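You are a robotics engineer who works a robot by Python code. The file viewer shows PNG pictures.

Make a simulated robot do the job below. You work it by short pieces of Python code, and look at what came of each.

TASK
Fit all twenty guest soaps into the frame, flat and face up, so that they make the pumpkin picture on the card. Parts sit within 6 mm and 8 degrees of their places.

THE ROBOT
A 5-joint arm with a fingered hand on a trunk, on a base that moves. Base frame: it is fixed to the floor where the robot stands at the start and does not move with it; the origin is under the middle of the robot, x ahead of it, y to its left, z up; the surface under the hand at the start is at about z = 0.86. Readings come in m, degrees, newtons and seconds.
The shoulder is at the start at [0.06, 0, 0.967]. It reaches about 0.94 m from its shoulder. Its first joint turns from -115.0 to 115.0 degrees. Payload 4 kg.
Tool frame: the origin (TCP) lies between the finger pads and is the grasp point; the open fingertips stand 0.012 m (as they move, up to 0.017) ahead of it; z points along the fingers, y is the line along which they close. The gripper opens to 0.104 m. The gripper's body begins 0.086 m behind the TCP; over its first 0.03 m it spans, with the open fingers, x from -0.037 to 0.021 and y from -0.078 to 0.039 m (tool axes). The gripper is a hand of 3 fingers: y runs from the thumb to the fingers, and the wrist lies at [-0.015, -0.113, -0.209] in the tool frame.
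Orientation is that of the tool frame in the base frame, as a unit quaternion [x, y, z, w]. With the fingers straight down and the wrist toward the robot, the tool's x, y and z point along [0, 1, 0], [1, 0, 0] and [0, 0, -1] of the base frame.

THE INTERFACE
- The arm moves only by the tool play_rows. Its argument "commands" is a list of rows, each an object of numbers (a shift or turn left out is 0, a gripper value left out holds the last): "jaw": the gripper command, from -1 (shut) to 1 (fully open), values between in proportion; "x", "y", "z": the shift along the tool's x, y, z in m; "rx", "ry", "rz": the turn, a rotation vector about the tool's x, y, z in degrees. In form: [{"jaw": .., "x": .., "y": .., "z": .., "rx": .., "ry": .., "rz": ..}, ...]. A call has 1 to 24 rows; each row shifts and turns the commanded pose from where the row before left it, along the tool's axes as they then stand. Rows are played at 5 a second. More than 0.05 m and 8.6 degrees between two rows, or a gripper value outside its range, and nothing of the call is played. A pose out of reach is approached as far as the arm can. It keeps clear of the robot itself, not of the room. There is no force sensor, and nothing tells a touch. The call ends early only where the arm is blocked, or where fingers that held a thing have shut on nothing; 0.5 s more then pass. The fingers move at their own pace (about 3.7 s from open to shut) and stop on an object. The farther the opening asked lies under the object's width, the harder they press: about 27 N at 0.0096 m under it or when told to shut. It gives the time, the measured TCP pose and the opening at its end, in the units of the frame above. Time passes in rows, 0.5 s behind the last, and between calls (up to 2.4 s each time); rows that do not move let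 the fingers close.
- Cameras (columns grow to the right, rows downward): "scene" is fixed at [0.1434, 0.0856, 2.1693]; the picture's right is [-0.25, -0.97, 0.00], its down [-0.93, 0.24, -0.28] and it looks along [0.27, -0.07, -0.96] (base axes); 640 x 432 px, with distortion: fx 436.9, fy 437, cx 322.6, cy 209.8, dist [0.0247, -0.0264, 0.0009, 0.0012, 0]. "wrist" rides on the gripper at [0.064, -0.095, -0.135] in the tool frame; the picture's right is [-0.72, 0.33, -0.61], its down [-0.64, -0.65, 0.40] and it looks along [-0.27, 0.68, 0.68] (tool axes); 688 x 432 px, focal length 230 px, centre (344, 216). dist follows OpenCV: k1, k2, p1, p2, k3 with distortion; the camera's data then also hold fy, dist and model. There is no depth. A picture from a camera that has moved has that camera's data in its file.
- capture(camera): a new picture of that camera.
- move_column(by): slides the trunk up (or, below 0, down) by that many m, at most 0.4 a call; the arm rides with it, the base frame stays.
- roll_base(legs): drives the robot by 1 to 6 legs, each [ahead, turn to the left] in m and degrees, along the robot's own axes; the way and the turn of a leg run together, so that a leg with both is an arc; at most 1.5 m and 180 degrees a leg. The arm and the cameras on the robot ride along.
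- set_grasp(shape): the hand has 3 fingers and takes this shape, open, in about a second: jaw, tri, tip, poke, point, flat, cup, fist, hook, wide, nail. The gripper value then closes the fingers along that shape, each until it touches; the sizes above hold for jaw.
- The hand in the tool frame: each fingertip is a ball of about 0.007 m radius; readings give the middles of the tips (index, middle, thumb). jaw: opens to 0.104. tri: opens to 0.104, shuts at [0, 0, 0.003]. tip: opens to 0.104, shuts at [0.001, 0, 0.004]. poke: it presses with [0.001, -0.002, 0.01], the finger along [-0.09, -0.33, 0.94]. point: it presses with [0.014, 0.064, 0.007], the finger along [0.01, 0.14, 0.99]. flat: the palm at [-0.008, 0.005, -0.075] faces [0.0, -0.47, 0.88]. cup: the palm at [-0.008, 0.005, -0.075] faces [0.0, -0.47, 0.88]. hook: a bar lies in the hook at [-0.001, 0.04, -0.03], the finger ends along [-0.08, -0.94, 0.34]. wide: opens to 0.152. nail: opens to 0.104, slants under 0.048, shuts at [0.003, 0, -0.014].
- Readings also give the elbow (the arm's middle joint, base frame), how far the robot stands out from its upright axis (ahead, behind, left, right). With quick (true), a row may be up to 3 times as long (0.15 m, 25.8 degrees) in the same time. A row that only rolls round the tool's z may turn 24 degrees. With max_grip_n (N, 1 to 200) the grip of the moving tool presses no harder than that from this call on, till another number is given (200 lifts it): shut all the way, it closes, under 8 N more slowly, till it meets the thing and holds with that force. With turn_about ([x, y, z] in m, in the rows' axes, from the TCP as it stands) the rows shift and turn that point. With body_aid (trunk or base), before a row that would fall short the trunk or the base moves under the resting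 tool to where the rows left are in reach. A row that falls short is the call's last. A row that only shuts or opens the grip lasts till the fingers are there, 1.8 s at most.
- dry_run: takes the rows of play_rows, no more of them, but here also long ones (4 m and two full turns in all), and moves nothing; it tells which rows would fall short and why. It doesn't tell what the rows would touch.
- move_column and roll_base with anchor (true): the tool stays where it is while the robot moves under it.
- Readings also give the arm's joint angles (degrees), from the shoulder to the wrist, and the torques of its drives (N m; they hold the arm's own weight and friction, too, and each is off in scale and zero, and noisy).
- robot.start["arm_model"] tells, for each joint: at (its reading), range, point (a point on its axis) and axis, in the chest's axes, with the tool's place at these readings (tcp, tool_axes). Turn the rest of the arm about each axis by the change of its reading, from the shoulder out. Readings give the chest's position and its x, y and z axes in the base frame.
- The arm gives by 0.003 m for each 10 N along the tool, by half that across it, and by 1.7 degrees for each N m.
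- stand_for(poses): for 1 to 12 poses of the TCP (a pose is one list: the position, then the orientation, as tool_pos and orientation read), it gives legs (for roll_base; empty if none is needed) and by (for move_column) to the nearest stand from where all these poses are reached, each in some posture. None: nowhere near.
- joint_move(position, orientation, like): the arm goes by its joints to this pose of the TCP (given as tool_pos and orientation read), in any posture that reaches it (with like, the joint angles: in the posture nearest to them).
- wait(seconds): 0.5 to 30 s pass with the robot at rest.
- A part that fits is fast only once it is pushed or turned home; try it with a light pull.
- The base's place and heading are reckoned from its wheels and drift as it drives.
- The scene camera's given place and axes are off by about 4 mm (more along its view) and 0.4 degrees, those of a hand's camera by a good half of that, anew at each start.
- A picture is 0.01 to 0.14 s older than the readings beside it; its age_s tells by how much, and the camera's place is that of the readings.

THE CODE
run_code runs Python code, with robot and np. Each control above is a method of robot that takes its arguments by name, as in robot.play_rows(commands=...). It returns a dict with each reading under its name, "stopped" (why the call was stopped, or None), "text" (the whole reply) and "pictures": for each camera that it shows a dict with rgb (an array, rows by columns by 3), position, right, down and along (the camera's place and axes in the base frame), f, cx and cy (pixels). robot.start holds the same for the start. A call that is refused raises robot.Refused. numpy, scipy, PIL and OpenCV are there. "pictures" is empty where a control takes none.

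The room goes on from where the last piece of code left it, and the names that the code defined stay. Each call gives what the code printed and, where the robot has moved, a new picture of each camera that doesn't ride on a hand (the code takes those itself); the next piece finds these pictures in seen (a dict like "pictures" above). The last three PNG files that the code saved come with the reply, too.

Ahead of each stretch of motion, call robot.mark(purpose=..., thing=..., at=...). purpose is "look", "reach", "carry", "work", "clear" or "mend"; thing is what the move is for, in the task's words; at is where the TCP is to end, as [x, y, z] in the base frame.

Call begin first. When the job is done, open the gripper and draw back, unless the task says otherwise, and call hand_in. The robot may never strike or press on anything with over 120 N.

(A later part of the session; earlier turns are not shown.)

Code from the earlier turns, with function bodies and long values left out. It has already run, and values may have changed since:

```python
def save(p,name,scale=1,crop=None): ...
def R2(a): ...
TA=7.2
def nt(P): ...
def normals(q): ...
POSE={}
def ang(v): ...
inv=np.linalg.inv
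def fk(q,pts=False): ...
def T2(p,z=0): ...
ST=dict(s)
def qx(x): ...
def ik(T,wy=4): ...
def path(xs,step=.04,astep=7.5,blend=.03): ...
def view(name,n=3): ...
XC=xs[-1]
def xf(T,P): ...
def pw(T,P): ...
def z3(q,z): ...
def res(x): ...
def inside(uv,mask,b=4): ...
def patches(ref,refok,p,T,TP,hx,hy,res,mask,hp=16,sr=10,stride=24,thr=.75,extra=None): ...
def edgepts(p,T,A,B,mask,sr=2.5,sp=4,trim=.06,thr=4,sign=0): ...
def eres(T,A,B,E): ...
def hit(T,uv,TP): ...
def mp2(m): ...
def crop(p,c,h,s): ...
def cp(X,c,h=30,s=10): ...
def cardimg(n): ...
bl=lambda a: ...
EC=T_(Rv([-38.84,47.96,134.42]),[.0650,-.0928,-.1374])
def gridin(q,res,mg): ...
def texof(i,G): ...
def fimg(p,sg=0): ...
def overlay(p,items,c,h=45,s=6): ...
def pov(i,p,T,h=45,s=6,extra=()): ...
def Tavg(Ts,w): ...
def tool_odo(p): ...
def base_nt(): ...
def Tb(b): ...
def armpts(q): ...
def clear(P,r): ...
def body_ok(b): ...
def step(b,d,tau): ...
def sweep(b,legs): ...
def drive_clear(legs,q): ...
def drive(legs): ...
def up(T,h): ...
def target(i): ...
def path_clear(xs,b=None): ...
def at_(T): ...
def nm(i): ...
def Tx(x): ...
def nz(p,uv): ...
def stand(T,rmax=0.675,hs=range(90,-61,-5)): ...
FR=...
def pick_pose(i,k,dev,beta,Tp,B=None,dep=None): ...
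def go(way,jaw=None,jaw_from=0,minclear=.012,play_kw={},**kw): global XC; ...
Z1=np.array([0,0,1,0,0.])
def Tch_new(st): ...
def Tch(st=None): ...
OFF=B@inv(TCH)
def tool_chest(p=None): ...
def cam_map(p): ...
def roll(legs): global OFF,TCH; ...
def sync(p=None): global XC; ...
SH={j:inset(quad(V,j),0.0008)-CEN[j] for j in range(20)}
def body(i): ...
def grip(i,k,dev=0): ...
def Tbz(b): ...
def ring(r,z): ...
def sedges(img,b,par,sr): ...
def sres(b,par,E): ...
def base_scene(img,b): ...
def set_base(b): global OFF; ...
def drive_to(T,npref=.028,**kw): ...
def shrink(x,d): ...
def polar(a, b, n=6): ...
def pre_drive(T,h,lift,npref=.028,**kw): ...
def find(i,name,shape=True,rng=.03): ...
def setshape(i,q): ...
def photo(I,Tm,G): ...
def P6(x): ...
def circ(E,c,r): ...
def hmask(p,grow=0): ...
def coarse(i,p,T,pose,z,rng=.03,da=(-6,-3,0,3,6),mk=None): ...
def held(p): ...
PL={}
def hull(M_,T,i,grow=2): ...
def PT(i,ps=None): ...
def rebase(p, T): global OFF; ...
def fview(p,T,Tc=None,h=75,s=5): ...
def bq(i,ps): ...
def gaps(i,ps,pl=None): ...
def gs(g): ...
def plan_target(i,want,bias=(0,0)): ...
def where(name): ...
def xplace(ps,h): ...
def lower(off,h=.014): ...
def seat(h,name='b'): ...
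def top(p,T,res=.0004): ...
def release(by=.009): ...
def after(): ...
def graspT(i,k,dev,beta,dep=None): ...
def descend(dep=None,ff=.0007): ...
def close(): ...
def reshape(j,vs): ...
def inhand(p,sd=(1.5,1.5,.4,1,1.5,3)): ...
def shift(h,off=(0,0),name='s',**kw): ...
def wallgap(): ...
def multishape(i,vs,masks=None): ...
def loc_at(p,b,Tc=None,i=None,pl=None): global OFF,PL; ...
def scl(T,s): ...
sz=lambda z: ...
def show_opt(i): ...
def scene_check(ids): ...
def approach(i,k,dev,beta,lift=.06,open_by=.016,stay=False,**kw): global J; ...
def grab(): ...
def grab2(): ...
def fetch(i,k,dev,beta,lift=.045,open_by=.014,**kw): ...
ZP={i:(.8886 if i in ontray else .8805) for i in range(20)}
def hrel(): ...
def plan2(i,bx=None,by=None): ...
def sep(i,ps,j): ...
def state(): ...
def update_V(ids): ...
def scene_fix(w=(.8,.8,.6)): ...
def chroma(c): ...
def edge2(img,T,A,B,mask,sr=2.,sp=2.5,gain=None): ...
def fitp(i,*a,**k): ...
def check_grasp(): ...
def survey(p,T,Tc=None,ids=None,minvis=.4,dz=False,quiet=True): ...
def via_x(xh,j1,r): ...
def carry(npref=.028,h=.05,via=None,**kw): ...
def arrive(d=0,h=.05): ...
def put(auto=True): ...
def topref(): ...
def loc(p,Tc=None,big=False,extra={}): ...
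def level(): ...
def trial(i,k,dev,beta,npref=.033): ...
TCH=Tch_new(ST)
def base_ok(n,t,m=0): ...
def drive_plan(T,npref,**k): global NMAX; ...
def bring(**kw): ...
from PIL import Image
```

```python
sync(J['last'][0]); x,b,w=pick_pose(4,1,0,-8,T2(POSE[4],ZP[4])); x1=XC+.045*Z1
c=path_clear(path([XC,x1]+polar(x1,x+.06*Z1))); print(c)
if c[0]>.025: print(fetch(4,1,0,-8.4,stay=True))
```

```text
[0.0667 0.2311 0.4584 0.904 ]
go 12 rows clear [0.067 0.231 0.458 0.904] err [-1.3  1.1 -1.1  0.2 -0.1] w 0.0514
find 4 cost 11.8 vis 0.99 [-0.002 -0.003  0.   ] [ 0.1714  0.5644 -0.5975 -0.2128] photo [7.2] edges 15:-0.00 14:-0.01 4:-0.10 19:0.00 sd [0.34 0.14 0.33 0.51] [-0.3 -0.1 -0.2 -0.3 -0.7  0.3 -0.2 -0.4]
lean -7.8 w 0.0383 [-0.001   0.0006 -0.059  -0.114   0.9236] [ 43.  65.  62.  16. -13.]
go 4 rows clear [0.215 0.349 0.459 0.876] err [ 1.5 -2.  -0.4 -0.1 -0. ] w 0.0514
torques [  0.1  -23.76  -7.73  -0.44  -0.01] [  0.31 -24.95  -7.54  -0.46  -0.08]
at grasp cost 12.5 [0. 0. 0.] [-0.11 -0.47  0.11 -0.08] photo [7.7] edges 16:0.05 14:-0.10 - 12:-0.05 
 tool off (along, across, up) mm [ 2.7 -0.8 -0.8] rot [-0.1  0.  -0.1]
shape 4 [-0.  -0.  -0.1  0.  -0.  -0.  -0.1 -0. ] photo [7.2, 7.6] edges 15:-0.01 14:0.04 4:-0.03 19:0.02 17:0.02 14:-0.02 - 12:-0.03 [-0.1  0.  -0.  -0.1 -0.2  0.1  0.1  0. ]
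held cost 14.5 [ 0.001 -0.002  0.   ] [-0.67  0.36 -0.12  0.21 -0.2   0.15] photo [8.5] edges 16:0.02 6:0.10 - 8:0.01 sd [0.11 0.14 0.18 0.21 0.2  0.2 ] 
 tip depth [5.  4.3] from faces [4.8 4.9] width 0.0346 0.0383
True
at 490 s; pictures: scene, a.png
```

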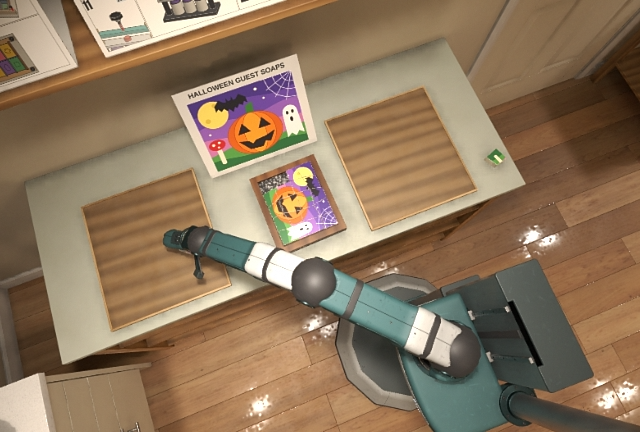

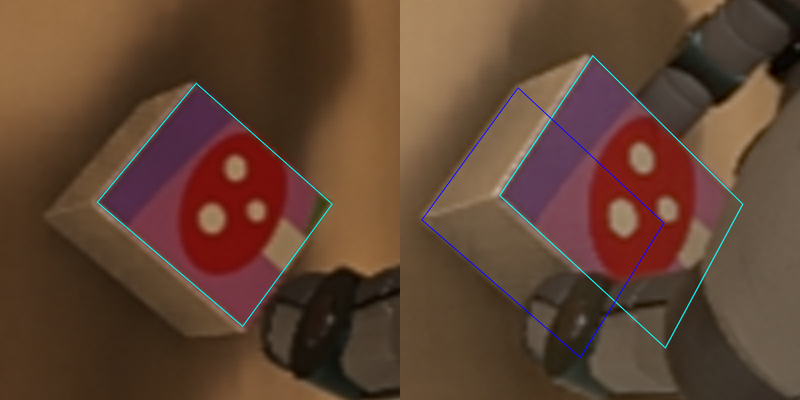

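```python
i=4; G=J['Tc']@inv(EC); Tt=target(i)@G; sync()
way,d=pre_drive(Tt,.045,.07,.033); xs=path([XC]+way); B=OFF@Tch()
P=np.array([xf(B,x[:3]) for x in xs]); legs,b=drive_plan(Tt,.033,wn=.015); dc=drive_clear(legs,qx(way[-1]))
print(len(xs),nt(P)[:,0].min(),P[3:,2].min(),qx(way[-1]),dc,[j['range'] for j in robot.start['arm_model']['joints']] if 'joints' in robot.start['arm_model'] else '')
if nt(P)[:,0].min()>.39 and dc[0]>.04 and abs(qx(way[-1])[4])<170:
    bring(npref=.033,h=.045); print(level(),hrel())
```

```text
legs [[0.308, 2.0], [0.0, -50.014]] end [ 0.034  0.063 40.   ] a -7.4 r 0.679
drawn in by 0.0
legs [[0.308, 2.0], [0.0, -50.014]] end [ 0.034  0.063 40.   ] a -7.4 r 0.679
30 0.46256458927077504 0.9456948566590586 [ 47.3975  71.1519  39.0379 107.85   166.838 ] [0.0678 0.1305 0.2498] 
legs [[0.308, 2.0], [0.0, -50.014]] end [ 0.034  0.063 40.   ] a -7.4 r 0.679
drawn in by 0.0
go 29 rows clear [0.205 0.32  0.458 0.876] err [-1.3 -0.1 -0.7 -0.1 -0. ] w 0.0338
in hand [ 0.32  0.02 -0.36 -0.04 -0.13 -1.55] photo [8.7] edges 16:0.19 6:0.72 - 8:-0.02 w 0.0338 -0.059 tq [  0.25 -24.23  -7.65   1.1   -0.02]
legs [[0.297, 2.0], [0.0, -45.014]] end [ 0.033  0.053 45.   ] a -6.7 r 0.682
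rolled [[0.297, 2.0], [0.0, -45.014]] odo [  0.3004   0.0049 -41.9657] base [ 0.0336  0.0558 44.5795] t 500.8
scene base [ 0.0327  0.054  44.8888] diff [-0.001  -0.0018  0.3093] sd 0.35 69
in hand [-0.19 -0.12 -0.46  0.03 -0.36 -0.43] photo [11.8] edges 16:0.26 6:0.16 - 8:0.01 w 0.0337 -0.059 tq [  0.26 -24.53  -7.45   1.04  -0.07]
loc [-0.14  0.23  0.02  0.13 -0.05  0.07] 54:0.10 - 244:0.05 63:0.03 sd [0.22 0.36 0.17]
base [ 0.0328  0.054  44.8344]
tilt left [-0.27  0.34  0.02] [ 52.  77.  34. 107. 167.]
survey 15 7 12 13 18 14 0:[-0.2 -0.5  0.5] 6 1 2 5 19 11 10 9 3 17
state 15:[-0.9 -1.   0.3] 7:[-0.1 -1.7  0.2] 12:[ 0.2 -0.5 -2. ] 13:[ 0.1 -0.1  1. ] 18:[-0.2 -0.3 -0.1] 14:[-0.1 -1.  -0.4] 0:[-0.2 -2.   0.6] 6:[ 0.4 -2.3 -0.5] 1:[ 1.5 -2.4 -0.5] 2:[ 1.7 -2.3  0.1] 5:[ 1.9 -2.1 -0.2] 19:[-0.2 -0.9  1.2] 8:[-1.  -0.7  1.3] 11:[-1.3 -1.6  0.6] 10:[-1.  -2.1 -0.5] 9:[-1.5 -2.   0.2] 3:[-0.7 -1.2 -0.3] 17:[-0.1 -1.8 -0.4]
nominal R(1.6,1.3) N(0.7,1.5) F(2.6,2.1) yaw 0.2 target R(0.7,-0.0) N(1.2,2.6) F(3.2,2.7)
way in [-2.7  1.6] R(3.4,2.8) N(3.0,4.4) F(1.6,1.1)
True 0.013795063274422977
at 501 s; pictures: scene, a.png
```

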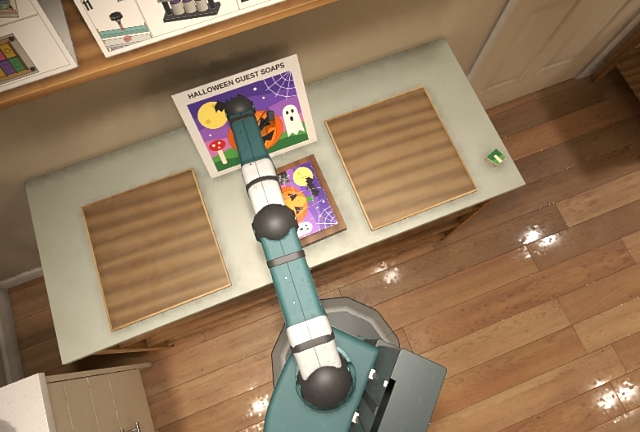

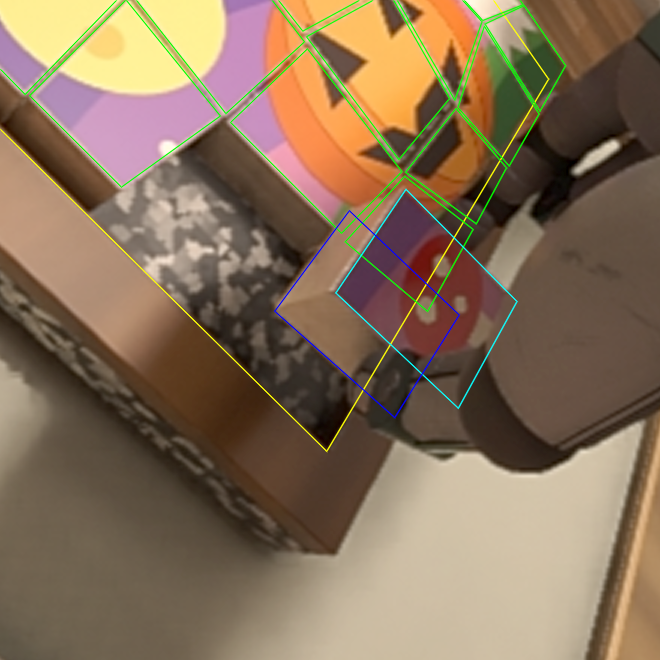

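```python
plan2(4,.6,-.8); print({j:round(float(sep(4,J['tp'],j)),1) for j in (8,11,10,17)}); put()
```

```text
nominal R(1.6,1.3) N(0.7,1.5) F(2.6,2.1) yaw 0.2 target R(1.2,0.5) N(1.1,2.4) F(3.4,2.9)
way in [-2.2  1.8] R(3.4,2.8) N(3.0,4.4) F(1.6,1.1)
{8: 2.7, 11: 1.1, 10: 1.8, 17: 0.5}
go 4 rows clear [0.06  0.13  0.669 0.905] err [-0.5  0.6 -1.9 -0.1  0.1] w 0.0335
in hand [-0.38  0.04 -0.09 -0.18 -0.89  0.98] photo [11.1] edges 16:0.09 5:0.17 - 6:-0.05 w 0.0335 -0.059 tq [  0.44 -24.38  -7.98   1.12  -0.04]
loc [ 0.9  -0.4  -0.53  0.08 -0.04  0.03] - - 186:0.05 48:0.04 sd [0.23 0.39 0.31]
soap: off target [-1.83  1.97  1.4 ] height 14.7 tilt [-0.9  0.2] R(3.6,2.0) N(3.7,3.8) F(2.0,0.3)
go 1 rows clear [0.06  0.131 0.669 0.903] err [ 0.4 -0.4  2.   0.2 -0.2] w 0.0333
in hand [-0.04  0.01 -0.26 -0.34 -0.8   0.18] photo [11.6] edges 16:0.10 4:0.11 - 6:-0.02 w 0.0333 -0.059 tq [  0.57 -24.76  -7.28   1.    -0.06]
loc [-0.55  0.36 -1.    0.02 -0.   -0.03] - - 186:0.04 52:0.03 sd [0.22 0.39 0.32]
soap: off target [-0.18 -0.06 -0.51] height 14.9 tilt [-1.6  0.7] R(1.1,0.8) N(0.8,2.6) F(3.3,3.2)
loc [-0.7  -0.19 -0.82  0.06 -0.05  0.02] - - 186:0.04 45:0.03 sd [0.39 0.39 0.32]
survey 4:[-1.   0.4 -1.5  0.6  0.1  0.1]
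survey 15 7 12 14:[-0.2  0.4 -1.3] 0 6 1 2 5 11 10 9 3 17 4:[-1.4 -0.  -1.4]
placed 4 cost 25 from target [-1.56 -0.1  -1.87] from nominal [-0.96 -0.9  -1.67] R(2.1,2.7) N(0.5,3.4) F(2.8,3.8) w 0.0426
state 15:[-0.9 -1.   0.2] 7:[-0.  -1.7 -0.1] 12:[-0.1 -0.5 -2. ] 13:[ 0.1 -0.1  1. ] 18:[-0.2 -0.3 -0.1] 14:[-0.2 -0.9 -1. ] 0:[-0.1 -1.8  0.8] 6:[ 0.4 -2.3 -0.6] 1:[ 1.5 -2.4 -0.8] 2:[ 1.7 -2.2  0. ] 5:[ 2.  -2.  -0.1] 19:[-0.2 -0.9  1.2] 8:[-1.  -0.7  1.3] 11:[-1.3 -1.7  0.5] 10:[-1.1 -2.  -0.6] 9:[-1.5 -2.   0.1] 3:[-0.6 -1.2 -0.4] 17:[-0.  -1.9 -0.5] 4:[-1.  -0.9 -1.7]
at 504 s; pictures: scene, a.png
```

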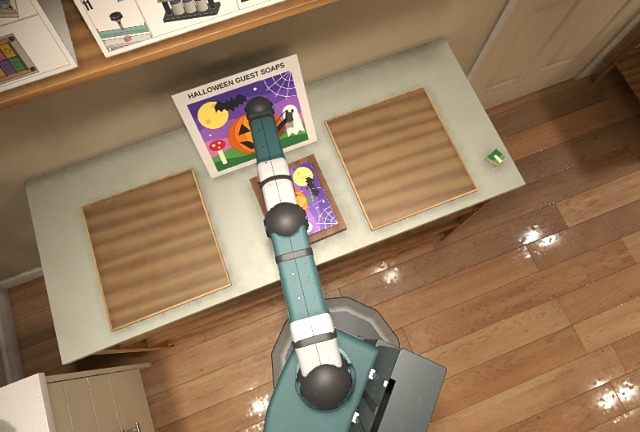

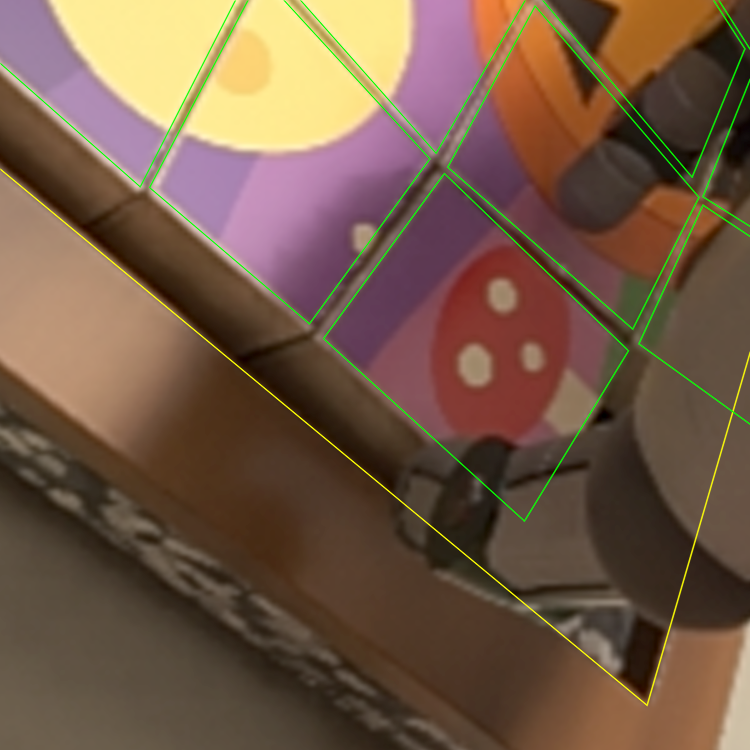

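```python
update_V(list(PL)); scene_check([16])
print([round(float(ang(n)),1) for n in normals(body(16))],[round(float(grip(16,k,0)[1]),1) for k in range(4)])
for dev in (-3,0,3):
  for t,h in [(.054,0),(.054,-10),(0,40),(-.05,45),(-.1,45),(-.15,45),(-.2,50),(-.25,55),(-.3,60),(-.35,65),(-.4,70)]:
    B=Tb(np.array([.031,t,h]))
    try:
        x,b,w=pick_pose(16,3,dev,5,T2(POSE[16],ZP[16]),B); x2,b2,w=pick_pose(16,3,dev,5,target(16),B)
        print(dev,t,h,'pick lean %.1f place lean %.1f'%(b,b2),qx(x).round(0),qx(x2).round(0))
    except Exception as e: print(dev,t,h,e)
```

```text
inset 1.05
scene change {16: 1}
[-7.6, -82.0, 180.0, 90.0] [-3.8, -86.0, 176.2, 94.0]
-3 0.054 0 pick lean 5.2 place lean -1.9 [63. 75. 42. 25.  9.] [ -0.  38. 115. -10.  -3.]
-3 0.054 -10 pick lean 5.5 place lean -1.2 [53. 73. 48. 22.  9.] [-11.  38. 115. -10.  -2.]
-3 0 40 pick lean 6.3 place lean -0.8 [102.  73.  47.  23.  10.] [ 38.  40. 112.  -9.  -1.]
-3 -0.05 45 pick lean 7.7 place lean 2.4 [105.  65.  64.  13.  13.] [ 39.  40. 111.  -8.   4.]
-3 -0.1 45 pick lean 9.2 place lean 5.9 [103.  58.  79.   5.  15.] [ 34.  41. 109.  -8.  10.]
-3 -0.15 45 pick lean 11.0 place lean 9.4 [101.  53.  91.  -2.  18.] [ 30.  42. 107.  -8.  15.]
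-3 -0.2 50 pick lean 13.0 place lean 12.6 [104.  49. 100.  -7.  21.] [ 31.  44. 104.  -7.  20.]
-3 -0.25 55 pick lean 15.5 place lean 15.8 [106.  45. 108. -13.  25.] [ 32.  46. 100.  -6.  25.]
-3 -0.3 60 pick lean 18.4 place lean 19.0 [107.  43. 116. -19.  29.] [34. 49. 95. -5. 30.]
-3 -0.35 65 pick lean 22.0 place lean 22.2 [109.  41. 122. -26.  34.] [36. 52. 90. -4. 34.]
-3 -0.4 70 pick lean 26.3 place lean 25.4 [110.  40. 129. -33.  39.] [38. 56. 83. -3. 38.]
0 0.054 0 pick lean 3.1 place lean -4.0 [63. 76. 41. 26.  5.] [ -0.  38. 115. -11.  -7.]
0 0.054 -10 pick lean 3.3 place lean -3.3 [53. 73. 47. 23.  6.] [-11.  38. 115. -10.  -5.]
0 0 40 pick lean 4.1 place lean -2.9 [102.  73.  46.  24.   7.] [ 38.  40. 112.  -9.  -5.]
0 -0.05 45 pick lean 5.5 place lean 0.3 [105.  65.  64.  14.   9.] [ 39.  40. 111.  -8.   1.]
0 -0.1 45 pick lean 7.0 place lean 3.8 [103.  58.  78.   6.  11.] [ 34.  41. 109.  -7.   6.]
0 -0.15 45 pick lean 8.7 place lean 7.2 [101.  53.  90.  -0.  14.] [ 30.  42. 107.  -7.  12.]
0 -0.2 50 pick lean 10.7 place lean 10.3 [103.  49.  99.  -6.  17.] [ 31.  44. 103.  -6.  17.]
0 -0.25 55 pick lean 13.1 place lean 13.3 [105.  45. 107. -12.  21.] [32. 47. 99. -5. 22.]
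0 -0.3 60 pick lean 15.8 place lean 16.4 [107.  43. 115. -17.  25.] [34. 49. 94. -3. 26.]
0 -0.35 65 pick lean 19.2 place lean 19.4 [109.  41. 122. -23.  30.] [36. 52. 88. -2. 30.]
0 -0.4 70 pick lean 23.2 place lean 22.4 [110.  40. 128. -30.  36.] [37. 56. 81.  0. 34.]
3 0.054 0 pick lean 0.9 place lean -6.1 [63. 76. 41. 27.  2.] [ -1.  38. 115. -11. -10.]
3 0.054 -10 pick lean 1.2 place lean -5.4 [53. 73. 46. 24.  2.] [-12.  38. 115. -11.  -9.]
3 0 40 pick lean 1.9 place lean -5.0 [102.  74.  45.  24.   3.] [ 38.  40. 112.  -9.  -8.]
3 -0.05 45 pick lean 3.3 place lean -1.8 [105.  65.  63.  15.   6.] [ 39.  40. 110.  -8.  -3.]
3 -0.1 45 pick lean 4.8 place lean 1.7 [103.  58.  77.   7.   8.] [ 34.  41. 109.  -7.   3.]
3 -0.15 45 pick lean 6.5 place lean 5.1 [101.  53.  89.   0.  11.] [ 30.  42. 106.  -6.   8.]
3 -0.2 50 pick lean 8.4 place lean 8.1 [103.  49.  98.  -5.  14.] [ 31.  44. 103.  -5.  13.]
3 -0.25 55 pick lean 10.7 place lean 11.0 [105.  45. 107. -10.  17.] [32. 47. 98. -3. 18.]
3 -0.3 60 pick lean 13.4 place lean 13.9 [107.  43. 114. -16.  22.] [34. 49. 93. -2. 22.]
3 -0.35 65 pick lean 16.6 place lean 16.7 [108.  41. 121. -21.  26.] [35. 53. 87.  0. 27.]
3 -0.4 70 pick lean 20.4 place lean 19.5 [109.  39. 127. -28.  32.] [37. 56. 80.  3. 30.]
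at 504 s; pictures: none, as the robot has not moved
```

```python
trial(16,3,0,12,npref=.03)
sync(J['last'][0]); G,w=graspT(16,3,0,12); Tg=T2(POSE[16],ZP[16])@G
way,d=pre_drive(Tg,.065,.045,.03); xs=path([XC]+way); print(len(xs),path_clear(xs),path_clear(xs[3:]))
legs,b=drive_plan(Tg,.03,wn=.015); print(drive_clear(legs,qx(way[-1])))
```

```text
-- 16 3 0 12
legs [[0.0, 45.142], [-0.285, 0.0], [0.0, -40.0]] end [ 0.033 -0.231 50.   ] a -51.8 r 0.474
[102.  38. 107.  -4.  19.] [0.4887 0.4474 0.9503 0.8683]
legs [[-0.003, 9.0]] end [ 0.031 -0.233 59.   ] a 21.1 r 0.500
[ 38.  40. 101.   1.  19.] [0.0632 0.2382 0.7267 0.8895]
legs [[0.0, 45.142], [-0.285, 0.0], [0.0, -40.0]] end [ 0.033 -0.231 50.   ] a -51.8 r 0.474
drawn in by 0.0
21 [0.0635 0.1324 0.6689 0.9047] [0.0889 0.1509 0.6689 0.9333]
legs [[0.0, 45.142], [-0.285, 0.0], [0.0, -40.0]] end [ 0.033 -0.231 50.   ] a -51.8 r 0.474
[0.0983 0.2601 0.6511]
at 504 s; pictures: none, as the robot has not moved
```

```python
sync(J['last'][0]); approach(16,3,0,12,lift=.045,open_by=.014,npref=.03)
print('pick lean',pick_pose(16,3,0,12,J['f']['Tp'])[1],'place lean',pick_pose(16,3,0,12,target(16))[1])
```

```text
legs [[0.0, 45.142], [-0.285, 0.0], [0.0, -40.0]] end [ 0.033 -0.231 50.   ] a -51.8 r 0.474
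drawn in by 0.0
go 20 rows clear [0.064 0.132 0.669 0.905] err [-0.   0.4 -1.2 -0.3  0.1] w 0.0562
legs [[0.0, 45.142], [-0.285, 0.0], [0.0, -40.0]] end [ 0.033 -0.231 50.   ] a -51.8 r 0.474
rolled [[0.0, 45.142]] odo [-0.001  -0.0001 43.2782] base [ 0.032   0.053  89.6509] t 511.1
scene base [ 0.0328  0.054  89.782 ] diff [0.0008 0.0009 0.1311] sd 0.39 46
legs [[-0.283, 0.0], [0.0, -39.73]] end [ 0.031 -0.23  50.   ] a -51.8 r 0.476
rolled [[-0.283, 0.0], [0.0, -39.73]] odo [ -0.2844   0.001  -38.6962] base [ 0.0302 -0.2307 49.679 ] t 515.0
scene base [ 0.0298 -0.2316 50.0259] diff [-0.0004 -0.001   0.3469] sd 0.27 81
lean 12.158709850956086 offset [ 0.0042 -0.0021 -0.0636  0.1943  0.1491]
find 16 cost 18.2 vis 0.83 [ 0.001 -0.001  0.   ] [ 0.0339 -0.4336  0.4987 -0.3711] photo [7.2] edges 3:0.05 12:0.01 17:-0.00 17:0.02 sd [0.13 0.33 0.47 0.71] [-0.3 -0.3  0.   0.2  0.1  0.7  0.3 -0.6]
pick lean 11.748107151582062 place lean 12.40051926240308
at 515 s; pictures: scene, a.png
```

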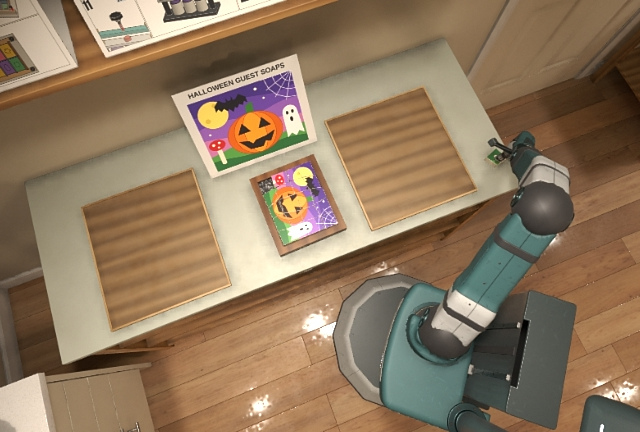

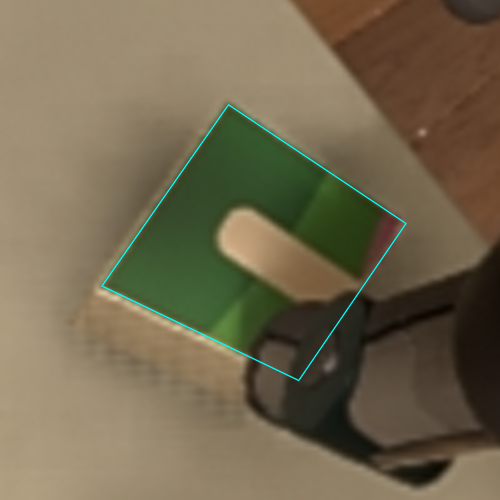

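```python
ok=grab(); print(ok)
if ok:
    G=J['Tc']@inv(EC); print('tilt left at place',ik(inv(OFF@TCH)@target(16)@G)[1])
```

```text
lean 11.9 w 0.0420 [ 0.0035 -0.0037 -0.0639  0.2642 -0.2878] [101.  47. 104. -10.  19.]
go 4 rows clear [0.489 0.446 0.951 0.868] err [-0.3 -1.  -1.4 -0.1  0.1] w 0.0562
torques [  0.96 -18.3   -6.49  -0.42  -0.13] [  0.57 -20.05  -5.99  -0.51  -0.05]
at grasp cost 23.0 [-0.001  0.     0.   ] [ 0.59  0.02 -0.02  0.06] photo [8.8] edges - 13:0.05 20:-0.00 13:-0.04 
 tool off (along, across, up) mm [ 1.3  0.5 -2.1] rot [ 0.   0.1 -0.1]
CHECK grasp
False
at 516 s; pictures: scene, a.png
```

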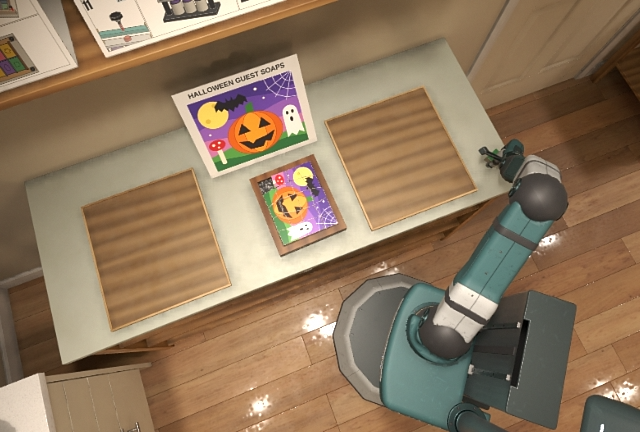

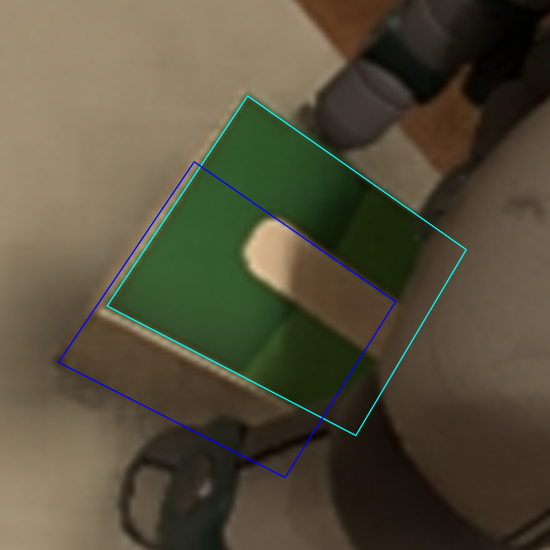

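```python
sync(J['g']['p']); go([XC+.0016*Z1],minclear=.002); ok=check_grasp()
if ok and -1.8<J['g']['e'][2]<.9:
    ok=grab2(); print(ok)
    G=J['Tc']@inv(EC); print('tilt left at place',ik(inv(OFF@TCH)@target(16)@G)[1])
else: print('CHECK')
```

```text
go 1 rows clear [0.489 0.446 0.951 0.866] err [ 0.1  0.4  2.  -0.1 -0. ] w 0.0562
at grasp cost 21.9 [0.    0.001 0.   ] [-0.25 -0.49 -0.13 -0.02] photo [8.3] edges - 12:0.01 20:0.00 17:-0.03 
 tool off (along, across, up) mm [1.2 0.  1. ] rot [0.1 0.1 0. ]
CHECK
at 517 s; pictures: scene, a.png
```

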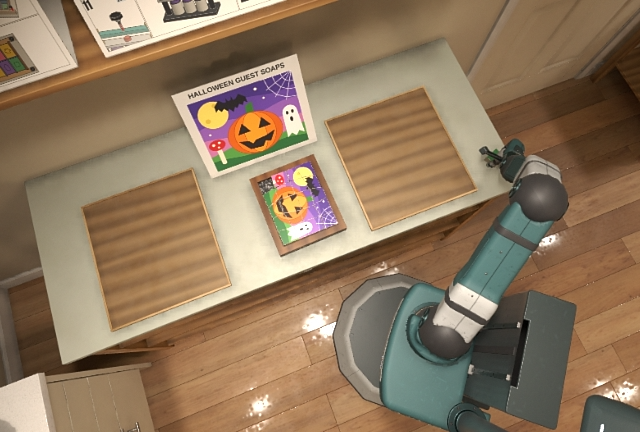

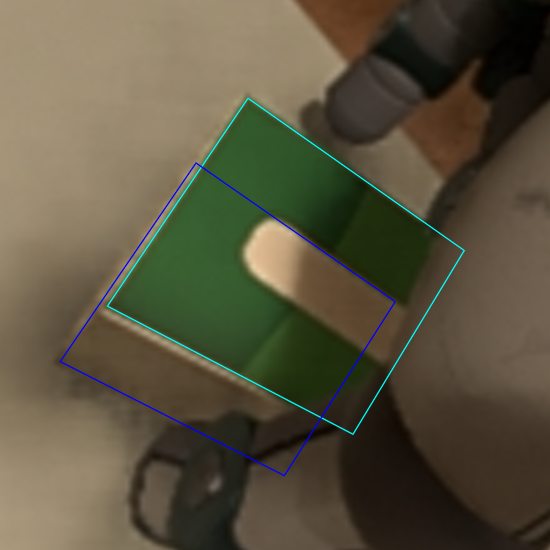

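```python
ok=grab2(); print(ok)
G=J['Tc']@inv(EC); print('tilt left at place',ik(inv(OFF@TCH)@target(16)@G)[1], 'depth',-xf(G,np.array([[0,.025,.0042],[0,-.027,.0028]]))[:,2])
```

```text
shape 16 [ 0.   0.  -0.1  0.1  0.   0.  -0.   0. ] photo [7.2, 8.3] edges 3:-0.01 12:0.01 17:-0.01 17:0.01 - 12:-0.01 20:-0.00 17:0.06 [-0.1 -0.2  0.1 -0.   0.   0.1 -0.1  0.2]
held cost 22.4 [0. 0. 0.] [-0.39  0.17 -0.01 -0.07  0.05  0.07] photo [8.4] edges - 7:-0.00 20:-0.00 8:0.09 sd [0.05 0.13 0.19 0.23 0.27 0.21] 
 tip depth [2.4 2.6] from faces [5.  5.8] width 0.0381 0.042
True
tilt left at place [ 0.5262 -0.2811  0.0284] depth [0.0033 0.0021]
at 519 s; pictures: scene, a.png
```

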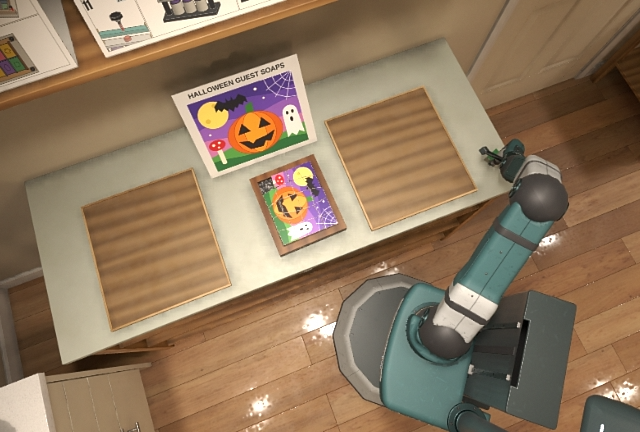

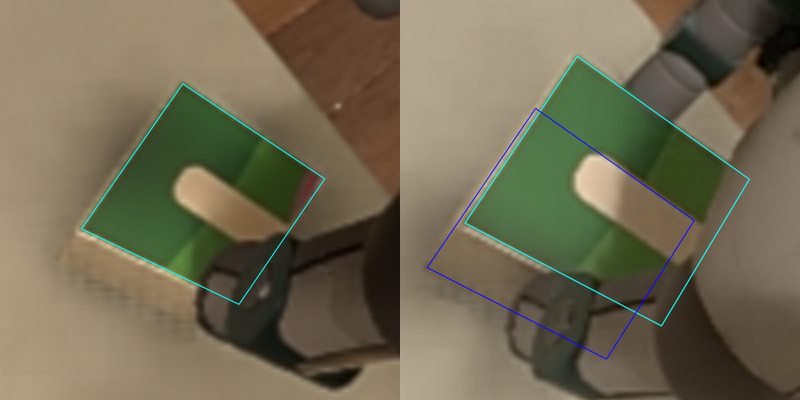

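```python
i=16; G=J['Tc']@inv(EC); Tt=target(i)@G; sync()
xh=ik(inv(OFF@TCH)@up(Tt,.045))[0]; way=[XC+.065*Z1,xh]; xs=path([XC]+way); print(path_clear(xs[3:]),max(qx(x)[0] for x in xs))
robot.mark(purpose='carry',thing=nm(i),at=at_(Tt))
go(way,minclear=.03); arrive(0); p,T=J['last']; survey(p,T,J['Tcn']); survey(p,T,J['Tcn'],dz=True); state(); plan2(16); print(level(),hrel())
```

```text
[0.0853 0.2372 0.7283 0.9342] 101.58415212799879
go 21 rows clear [0.085 0.237 0.728 0.869] err [0.7 3.7 1.3 0.2 0. ] w 0.0363
in hand [-0.36 -0.29  0.13  0.2  -0.02 -0.74] photo [8.3] edges - 7:-0.10 20:-0.05 9:-0.06 w 0.0363 -0.0587 tq [  0.14 -19.78  -6.58  -0.53  -0.04]
loc [ 0.2   1.19  0.02 -0.07  0.16  0.35] - 88:0.07 26:0.03 87:0.07 sd [0.12 0.12 0.17]
base [ 0.0318 -0.2335 50.2416]
tilt left [ 0.09 -0.05  0.  ] [ 28.  46. 101.  -5.  20.]
survey 5 19 8 11 10 9 3 17
survey 5:[-0.3 -0.  -0.1  1.  -0.4  1.3] 19:[-0.3 -0.1 -0.3  1.7 -2.5  0.5] 8:[-0.1 -0.2  0.   1.   0.2  1.7] 11:[ 0.4  0.3  0.  -0.9  0.4  0.7] 10:[ 1.2  0.4  0.2 -1.8  0.  -0. ] 9:[ 0.4  0.2 -0.9 -0.5 -1.3  0.2] 3:[ 0.3  0.3 -0.2 -0.6  0.3 -1.3] 17:[ 0.6  0.6 -0.5 -0.9 -1.8  1.1]
state 15:[-0.9 -1.   0.2] 7:[-0.  -1.7 -0.1] 12:[-0.1 -0.5 -2. ] 13:[ 0.1 -0.1  1. ] 18:[-0.2 -0.3 -0.1] 14:[-0.2 -0.9 -1. ] 0:[-0.1 -1.8  0.8] 6:[ 0.4 -2.3 -0.6] 1:[ 1.5 -2.4 -0.8] 2:[ 1.7 -2.2  0. ] 5:[ 2.1 -1.9 -0.2] 19:[-0.1 -1.   1.5] 8:[-1.  -0.9  1.6] 11:[-1.  -1.6 -0.1] 10:[-1.1 -1.7 -0.7] 9:[-1.7 -1.9 -0.2] 3:[-0.5 -0.9 -0.2] 17:[-0.  -1.7 -0.4] 4:[-1.  -0.9 -1.7]
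nominal R(1.5,0.4) N(1.4,2.2) L(2.2,2.3) F(2.5,2.6) yaw -0.0 target R(0.8,-1.5) N(0.9,2.7) L(2.5,2.6) F(3.1,3.2)
way in [-4.1  1.2] R(5.1,2.8) N(2.8,4.7) L(-1.7,-1.5) F(1.9,2.0)
True 0.01297007457229905
at 523 s; pictures: scene, a.png
```

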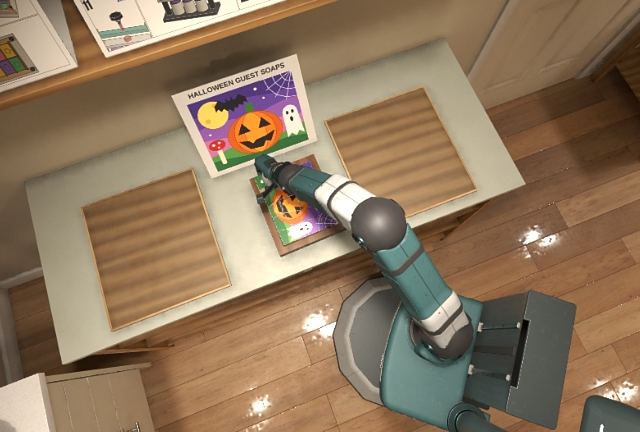

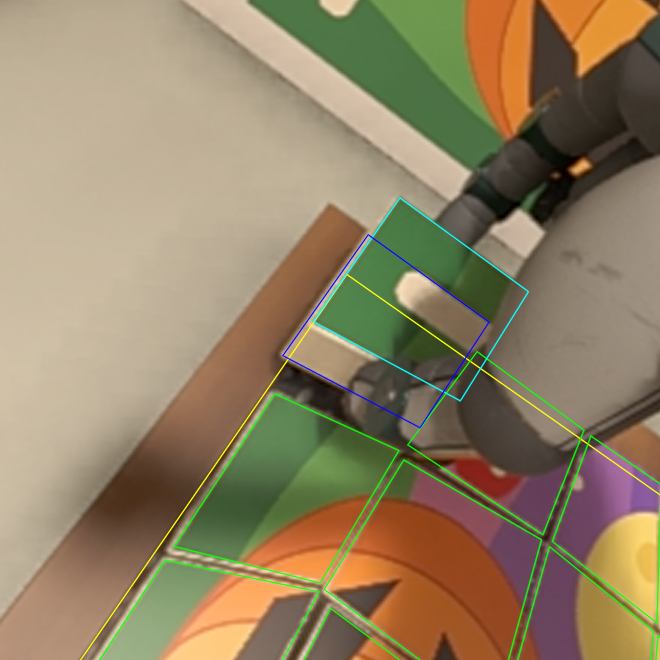

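```python
plan2(16,0.0,-.3); put(auto=False)
```

```text
nominal R(1.5,0.4) N(1.4,2.2) L(2.2,2.3) F(2.5,2.6) yaw -0.0 target R(1.1,-1.2) N(1.2,3.1) L(2.2,2.3) F(2.8,2.9)
way in [-3.8  0.9] R(5.1,2.8) N(2.8,4.7) L(-1.7,-1.5) F(1.8,2.0)
go 3 rows clear [0.07  0.236 0.724 0.906] err [ 0.5 -0.2  1.5 -0.3  0. ] w 0.0363
in hand [-0.21 -0.13  0.06  0.46 -0.33  0.02] photo [8.3] edges - 7:-0.01 20:-0.03 8:-0.04 w 0.0363 -0.0587 tq [  0.49 -19.34  -6.93  -0.52  -0.05]
loc [ 0.7  -0.4  -0.62 -0.09  0.15 -0.05] - 94:0.07 22:0.07 68:0.05 sd [0.11 0.1  0.14]
soap: off target [-3.01  2.04  0.71] height 16.0 tilt [ 0.1 -0.4] R(4.8,2.0) N(3.9,5.3) L(-0.5,-0.9) F(1.0,0.6)
go 2 rows clear [0.07  0.236 0.727 0.904] err [-0.5  0.7 -1.   0.1 -0.1] w 0.0363
in hand [-0.21 -0.12  0.14  0.72 -0.38  0.06] photo [8.2] edges - 7:-0.01 20:-0.02 8:-0.19 w 0.0363 -0.0587 tq [  0.81 -19.49  -6.68  -0.53  -0.09]
loc [ 0.76  0.58 -0.14 -0.07  0.07  0.03] - 96:0.06 20:0.05 67:0.05 sd [0.11 0.09 0.14]
soap: off target [-0.38 -0.02  0.19] height 12.5 tilt [ 0.2 -0.2] R(1.6,-0.9) N(1.3,3.1) L(1.9,1.9) F(2.9,2.9)
CHECK before release 0.01297007457229905
at 525 s; pictures: scene, a.png
```

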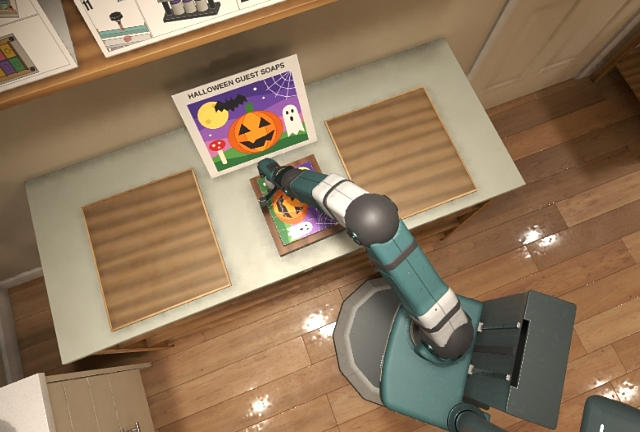

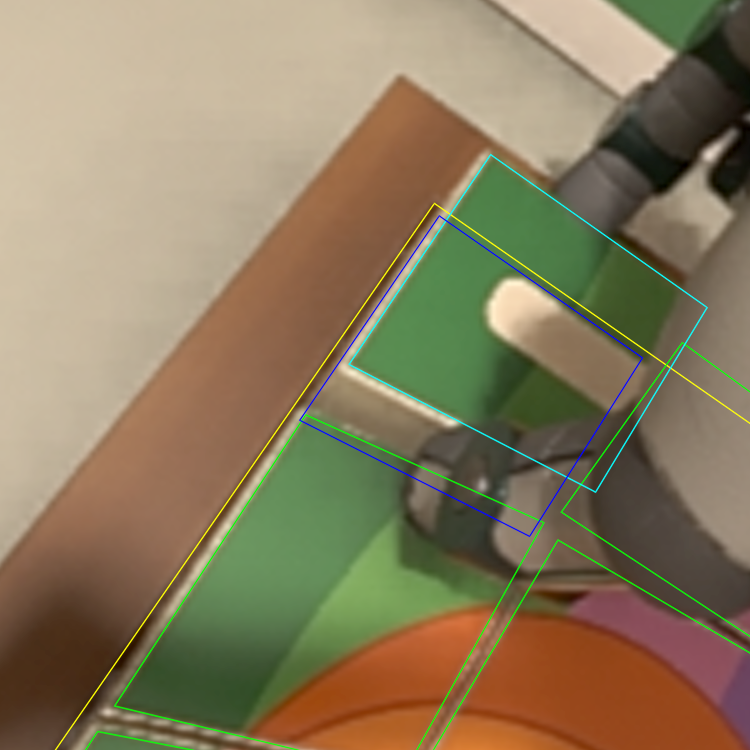

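```python
release(.005); state()
```

```text
loc [ 0.32  0.23 -0.05 -0.03  0.08 -0.05] - 98:0.06 20:0.06 71:0.05 sd [0.1  0.09 0.14]
survey 16:[-0.4  0.1 -0.2  0.   1.3 -0.6]
survey 5 19 8 11 10 9 3 17 16
placed 16 cost 19 from target [-0.76  0.07  0.27] from nominal [-0.76 -0.23  0.24] R(2.0,-0.5) N(1.4,3.1) L(1.5,1.5) F(2.8,2.8) w 0.0462
state 15:[-0.9 -1.   0.2] 7:[-0.  -1.7 -0.1] 12:[-0.1 -0.5 -2. ] 13:[ 0.1 -0.1  1. ] 18:[-0.2 -0.3 -0.1] 14:[-0.2 -0.9 -1. ] 0:[-0.1 -1.8  0.8] 6:[ 0.4 -2.3 -0.6] 1:[ 1.5 -2.4 -0.8] 2:[ 1.7 -2.2  0. ] 5:[ 2.  -1.8 -0.3] 19:[-0.2 -0.9  1.5] 8:[-1.  -0.9  1.6] 11:[-1.  -1.5 -0.2] 10:[-1.  -1.9 -0.3] 9:[-1.8 -1.9 -0.5] 3:[-0.7 -0.8 -0.3] 17:[-0.  -1.5 -0.7] 4:[-1.  -0.9 -1.7] 16:[-0.8 -0.2  0.2]
at 526 s; pictures: scene, a.png
```

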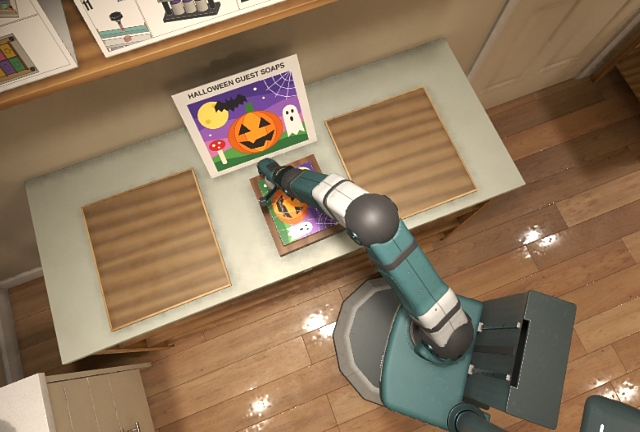

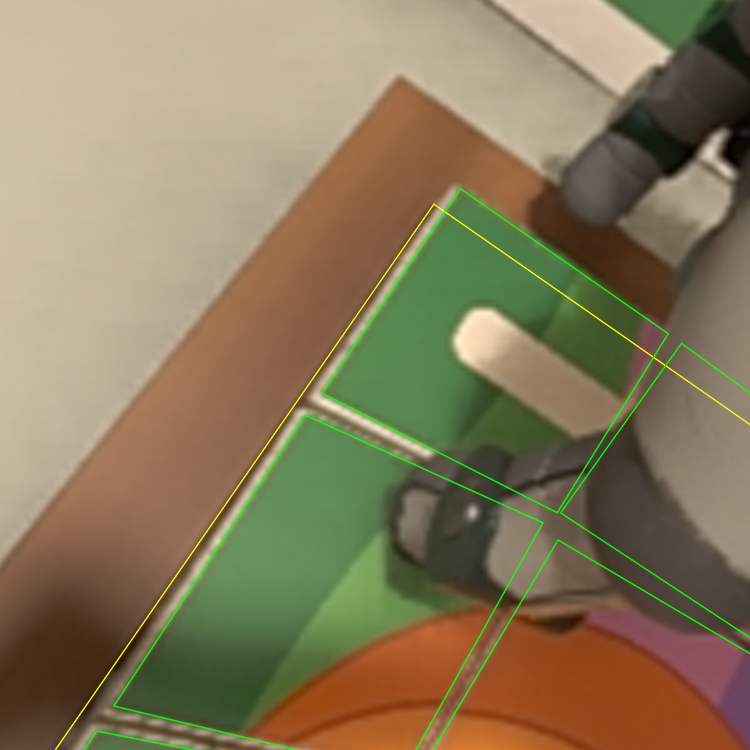

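```python
p,T=J['last']; sync(p); m=hmask(p,2).copy()
P=np.vstack([xf(PT(j),z3(gridin(SH[j],.006,0),0)) for j in PL]); B=OFF@TCH; res=[]
th=pw(EC,np.array([[0,-.06,.002],[0,-.05,-.03],[0,-.04,-.06]]))
import cv2
for n in np.arange(.36,.66,.03):
  for t in np.arange(-.36,-.1,.03):
    for z in (.98,1.01,1.04):
      for ro in (0,20):
        w=np.r_[R2(TA)@[n,t],z]; x=np.r_[xf(inv(B),w),XC[3],ro]
        try: q=qx(x)
        except Exception: continue
        Tc=B@fk(q)@EC; uv=pw(Tc,P); ok=inside(uv,m)&(np.linalg.norm(uv[:,None]-th[None],axis=2).min(1)>35)
        res.append((ok.mean(),cv2.contourArea(cv2.convexHull(uv.astype(np.float32))),n,t,z,ro,q.round(0)))
res.sort(key=lambda r:(-round(r[0],3),-r[1]))
for r in res[:10]: print(np.round(r[:6],3),r[6])
print(nt(np.r_[FR[:2],0]))
```

```text
[    1.    36452.437     0.51     -0.12      1.01     20.   ] [ 45.  11. 138.  -7.  20.]
[    1.    34368.937     0.51     -0.12      1.01      0.   ] [ 43.  11. 136.  -6.   0.]
[    1.    32895.361     0.48     -0.12      0.98     20.   ] [ 44.  13. 143. -15.  20.]
[    1.    30960.083     0.51     -0.12      1.04     20.   ] [ 45.   6. 137.  -1.  20.]
[    1.    30630.144     0.48     -0.15      1.01      0.   ] [ 47.   7. 142.  -7.   0.]
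[    1.    29979.152     0.51     -0.12      1.04      0.   ] [ 43.   6. 135.  -0.   0.]
[    1.    29162.975     0.48     -0.15      1.04     20.   ] [ 49.   1. 142.  -2.  20.]
[    1.    29003.633     0.48     -0.12      0.98      0.   ] [ 43.  12. 142. -13.   0.]
[    1.    28263.585     0.48     -0.12      1.01     20.   ] [ 44.   7. 143.  -9.  20.]
[    1.   26988.67     0.48    -0.15     1.04     0.  ] [ 47.   2. 141.  -1.   0.]
[ 0.5495 -0.0006]
at 526 s; pictures: none, as the robot has not moved
```

```python
w=np.r_[R2(TA)@[.52,-.16],1.01]; x=np.r_[xf(inv(OFF@TCH),w),XC[3],XC[4]]; print(qx(x))
robot.mark(purpose='clear',thing='the finished frame of soaps',at=[float(v) for v in w])
go([XC+.07*Z1,x],jaw=.104,jaw_from=2)
p=view('final'); T=loc(p,None,True); rebase(p,T); J['last']=(p,T)
survey(p,T); survey(p,T,dz=True); state()
im=top(p,T,.0003); save(np.ascontiguousarray(np.rot90(im)),'a.png')
save(np.uint8(255*(p['rgb']/255)**.8),'b.png',2)
s=robot.capture(camera='scene')['pictures']['scene']
Image.fromarray(s['rgb'][40:270,150:400]).resize((1000,920),Image.LANCZOS).save('c.png'); print(ST['gripper_width'])
```

```text
[ 50.0853  11.5259 136.5093  -6.6547  20.4196]
go 9 rows clear [0.069 0.237 0.729 0.903] err [-0.2  0.5 -0.2 -0.1  0.4] w 0.0919
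loc [-1.79 -1.88  0.09 -0.04  0.01  0.03] - 88:0.06 266:0.09 147:0.08 sd [0.18 0.16 0.19]
survey 15 7 12:[0.5 0.3 1. ] 18:[ 0.7 -0.2  0.4] 14:[ 0.3 -0.2  0.9] 0 6 1 2 5 19:[ 0.1  0.1 -0.9] 8 11 10 9 3 17 4:[ 0.8 -0.4  2. ] 16
survey 15:[-0.9  0.2  0.  -3.1  0.2  1.9] 7:[ 0.  -0.  -0.1  0.1  0.5 -1. ] 12:[-0.2 -0.1  1.2  0.8 -2.7  6.3] 18:[-0.5  0.4 -0.2 -1.5 -0.  -3.4] 14:[-0.5  0.1 -0.5 -0.5 -0.8 -1.6] 0:[-1.1  0.7  0.1 -3.2 -0.7  1.1] 6:[-0.   0.   0.1 -0.1 -0.4  0.3] 1:[-0.   0.5  0.3 -0.5 -3.7 -1.2] 2:[ 0.2 -0.3  0.3  0.7 -1.1  0.8] 5:[-0.4  0.4 -0.1 -0.8  0.3 -0. ] 19:[-1.5  0.9  0.3 -2.2 -0.3  1.1] 8:[ 0.2  0.7  2.3 -0.3 -3.2  2.7] 11:[-0.8  1.  -0.1 -1.5  0.5 -0.2] 10:[-0.4  0.8 -0.1 -1.3  0.4 -0.7] 9:[-0.3  1.2 -0.1 -1.9 -0.6  0.8] 3:[ 0.1 -0.6 -0.2  0.6  0.6 -0.6] 17:[-0.1 -0.   0.  -0.1  1.2  0.5] 4:[ 0.1 -0.1  0.1  0.2  0.4 -0.1] 16:[ 0.5 -0.6  0.   0.8  0.9  0. ]
state 15:[-0.8 -0.6  0.2] 7:[-0.2 -1.4 -0. ] 12:[ 0.4 -0.2 -1. ] 13:[ 0.1 -0.1  1. ] 18:[ 0.2 -0.4  0.1] 14:[ 0.2 -1.  -0.1] 0:[ 0.1 -1.5  0.4] 6:[ 0.2 -2.2 -0.6] 1:[ 1.3 -2.6 -0.7] 2:[ 1.7 -2.3  0.1] 5:[ 2.1 -1.9 -0.2] 19:[-0.1 -0.8  0.6] 8:[-1.2 -1.3  1.7] 11:[-1.3 -1.8  0.2] 10:[-1.2 -2.1 -0.5] 9:[-1.6 -2.2  0.1] 3:[-0.7 -1.1 -0.5] 17:[-0.3 -1.9 -0. ] 4:[-0.1 -1.3  0.3] 16:[-0.9 -0.4 -0.2]
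0.0919
at 531 s; pictures: scene, a.png, b.png, c.png
```

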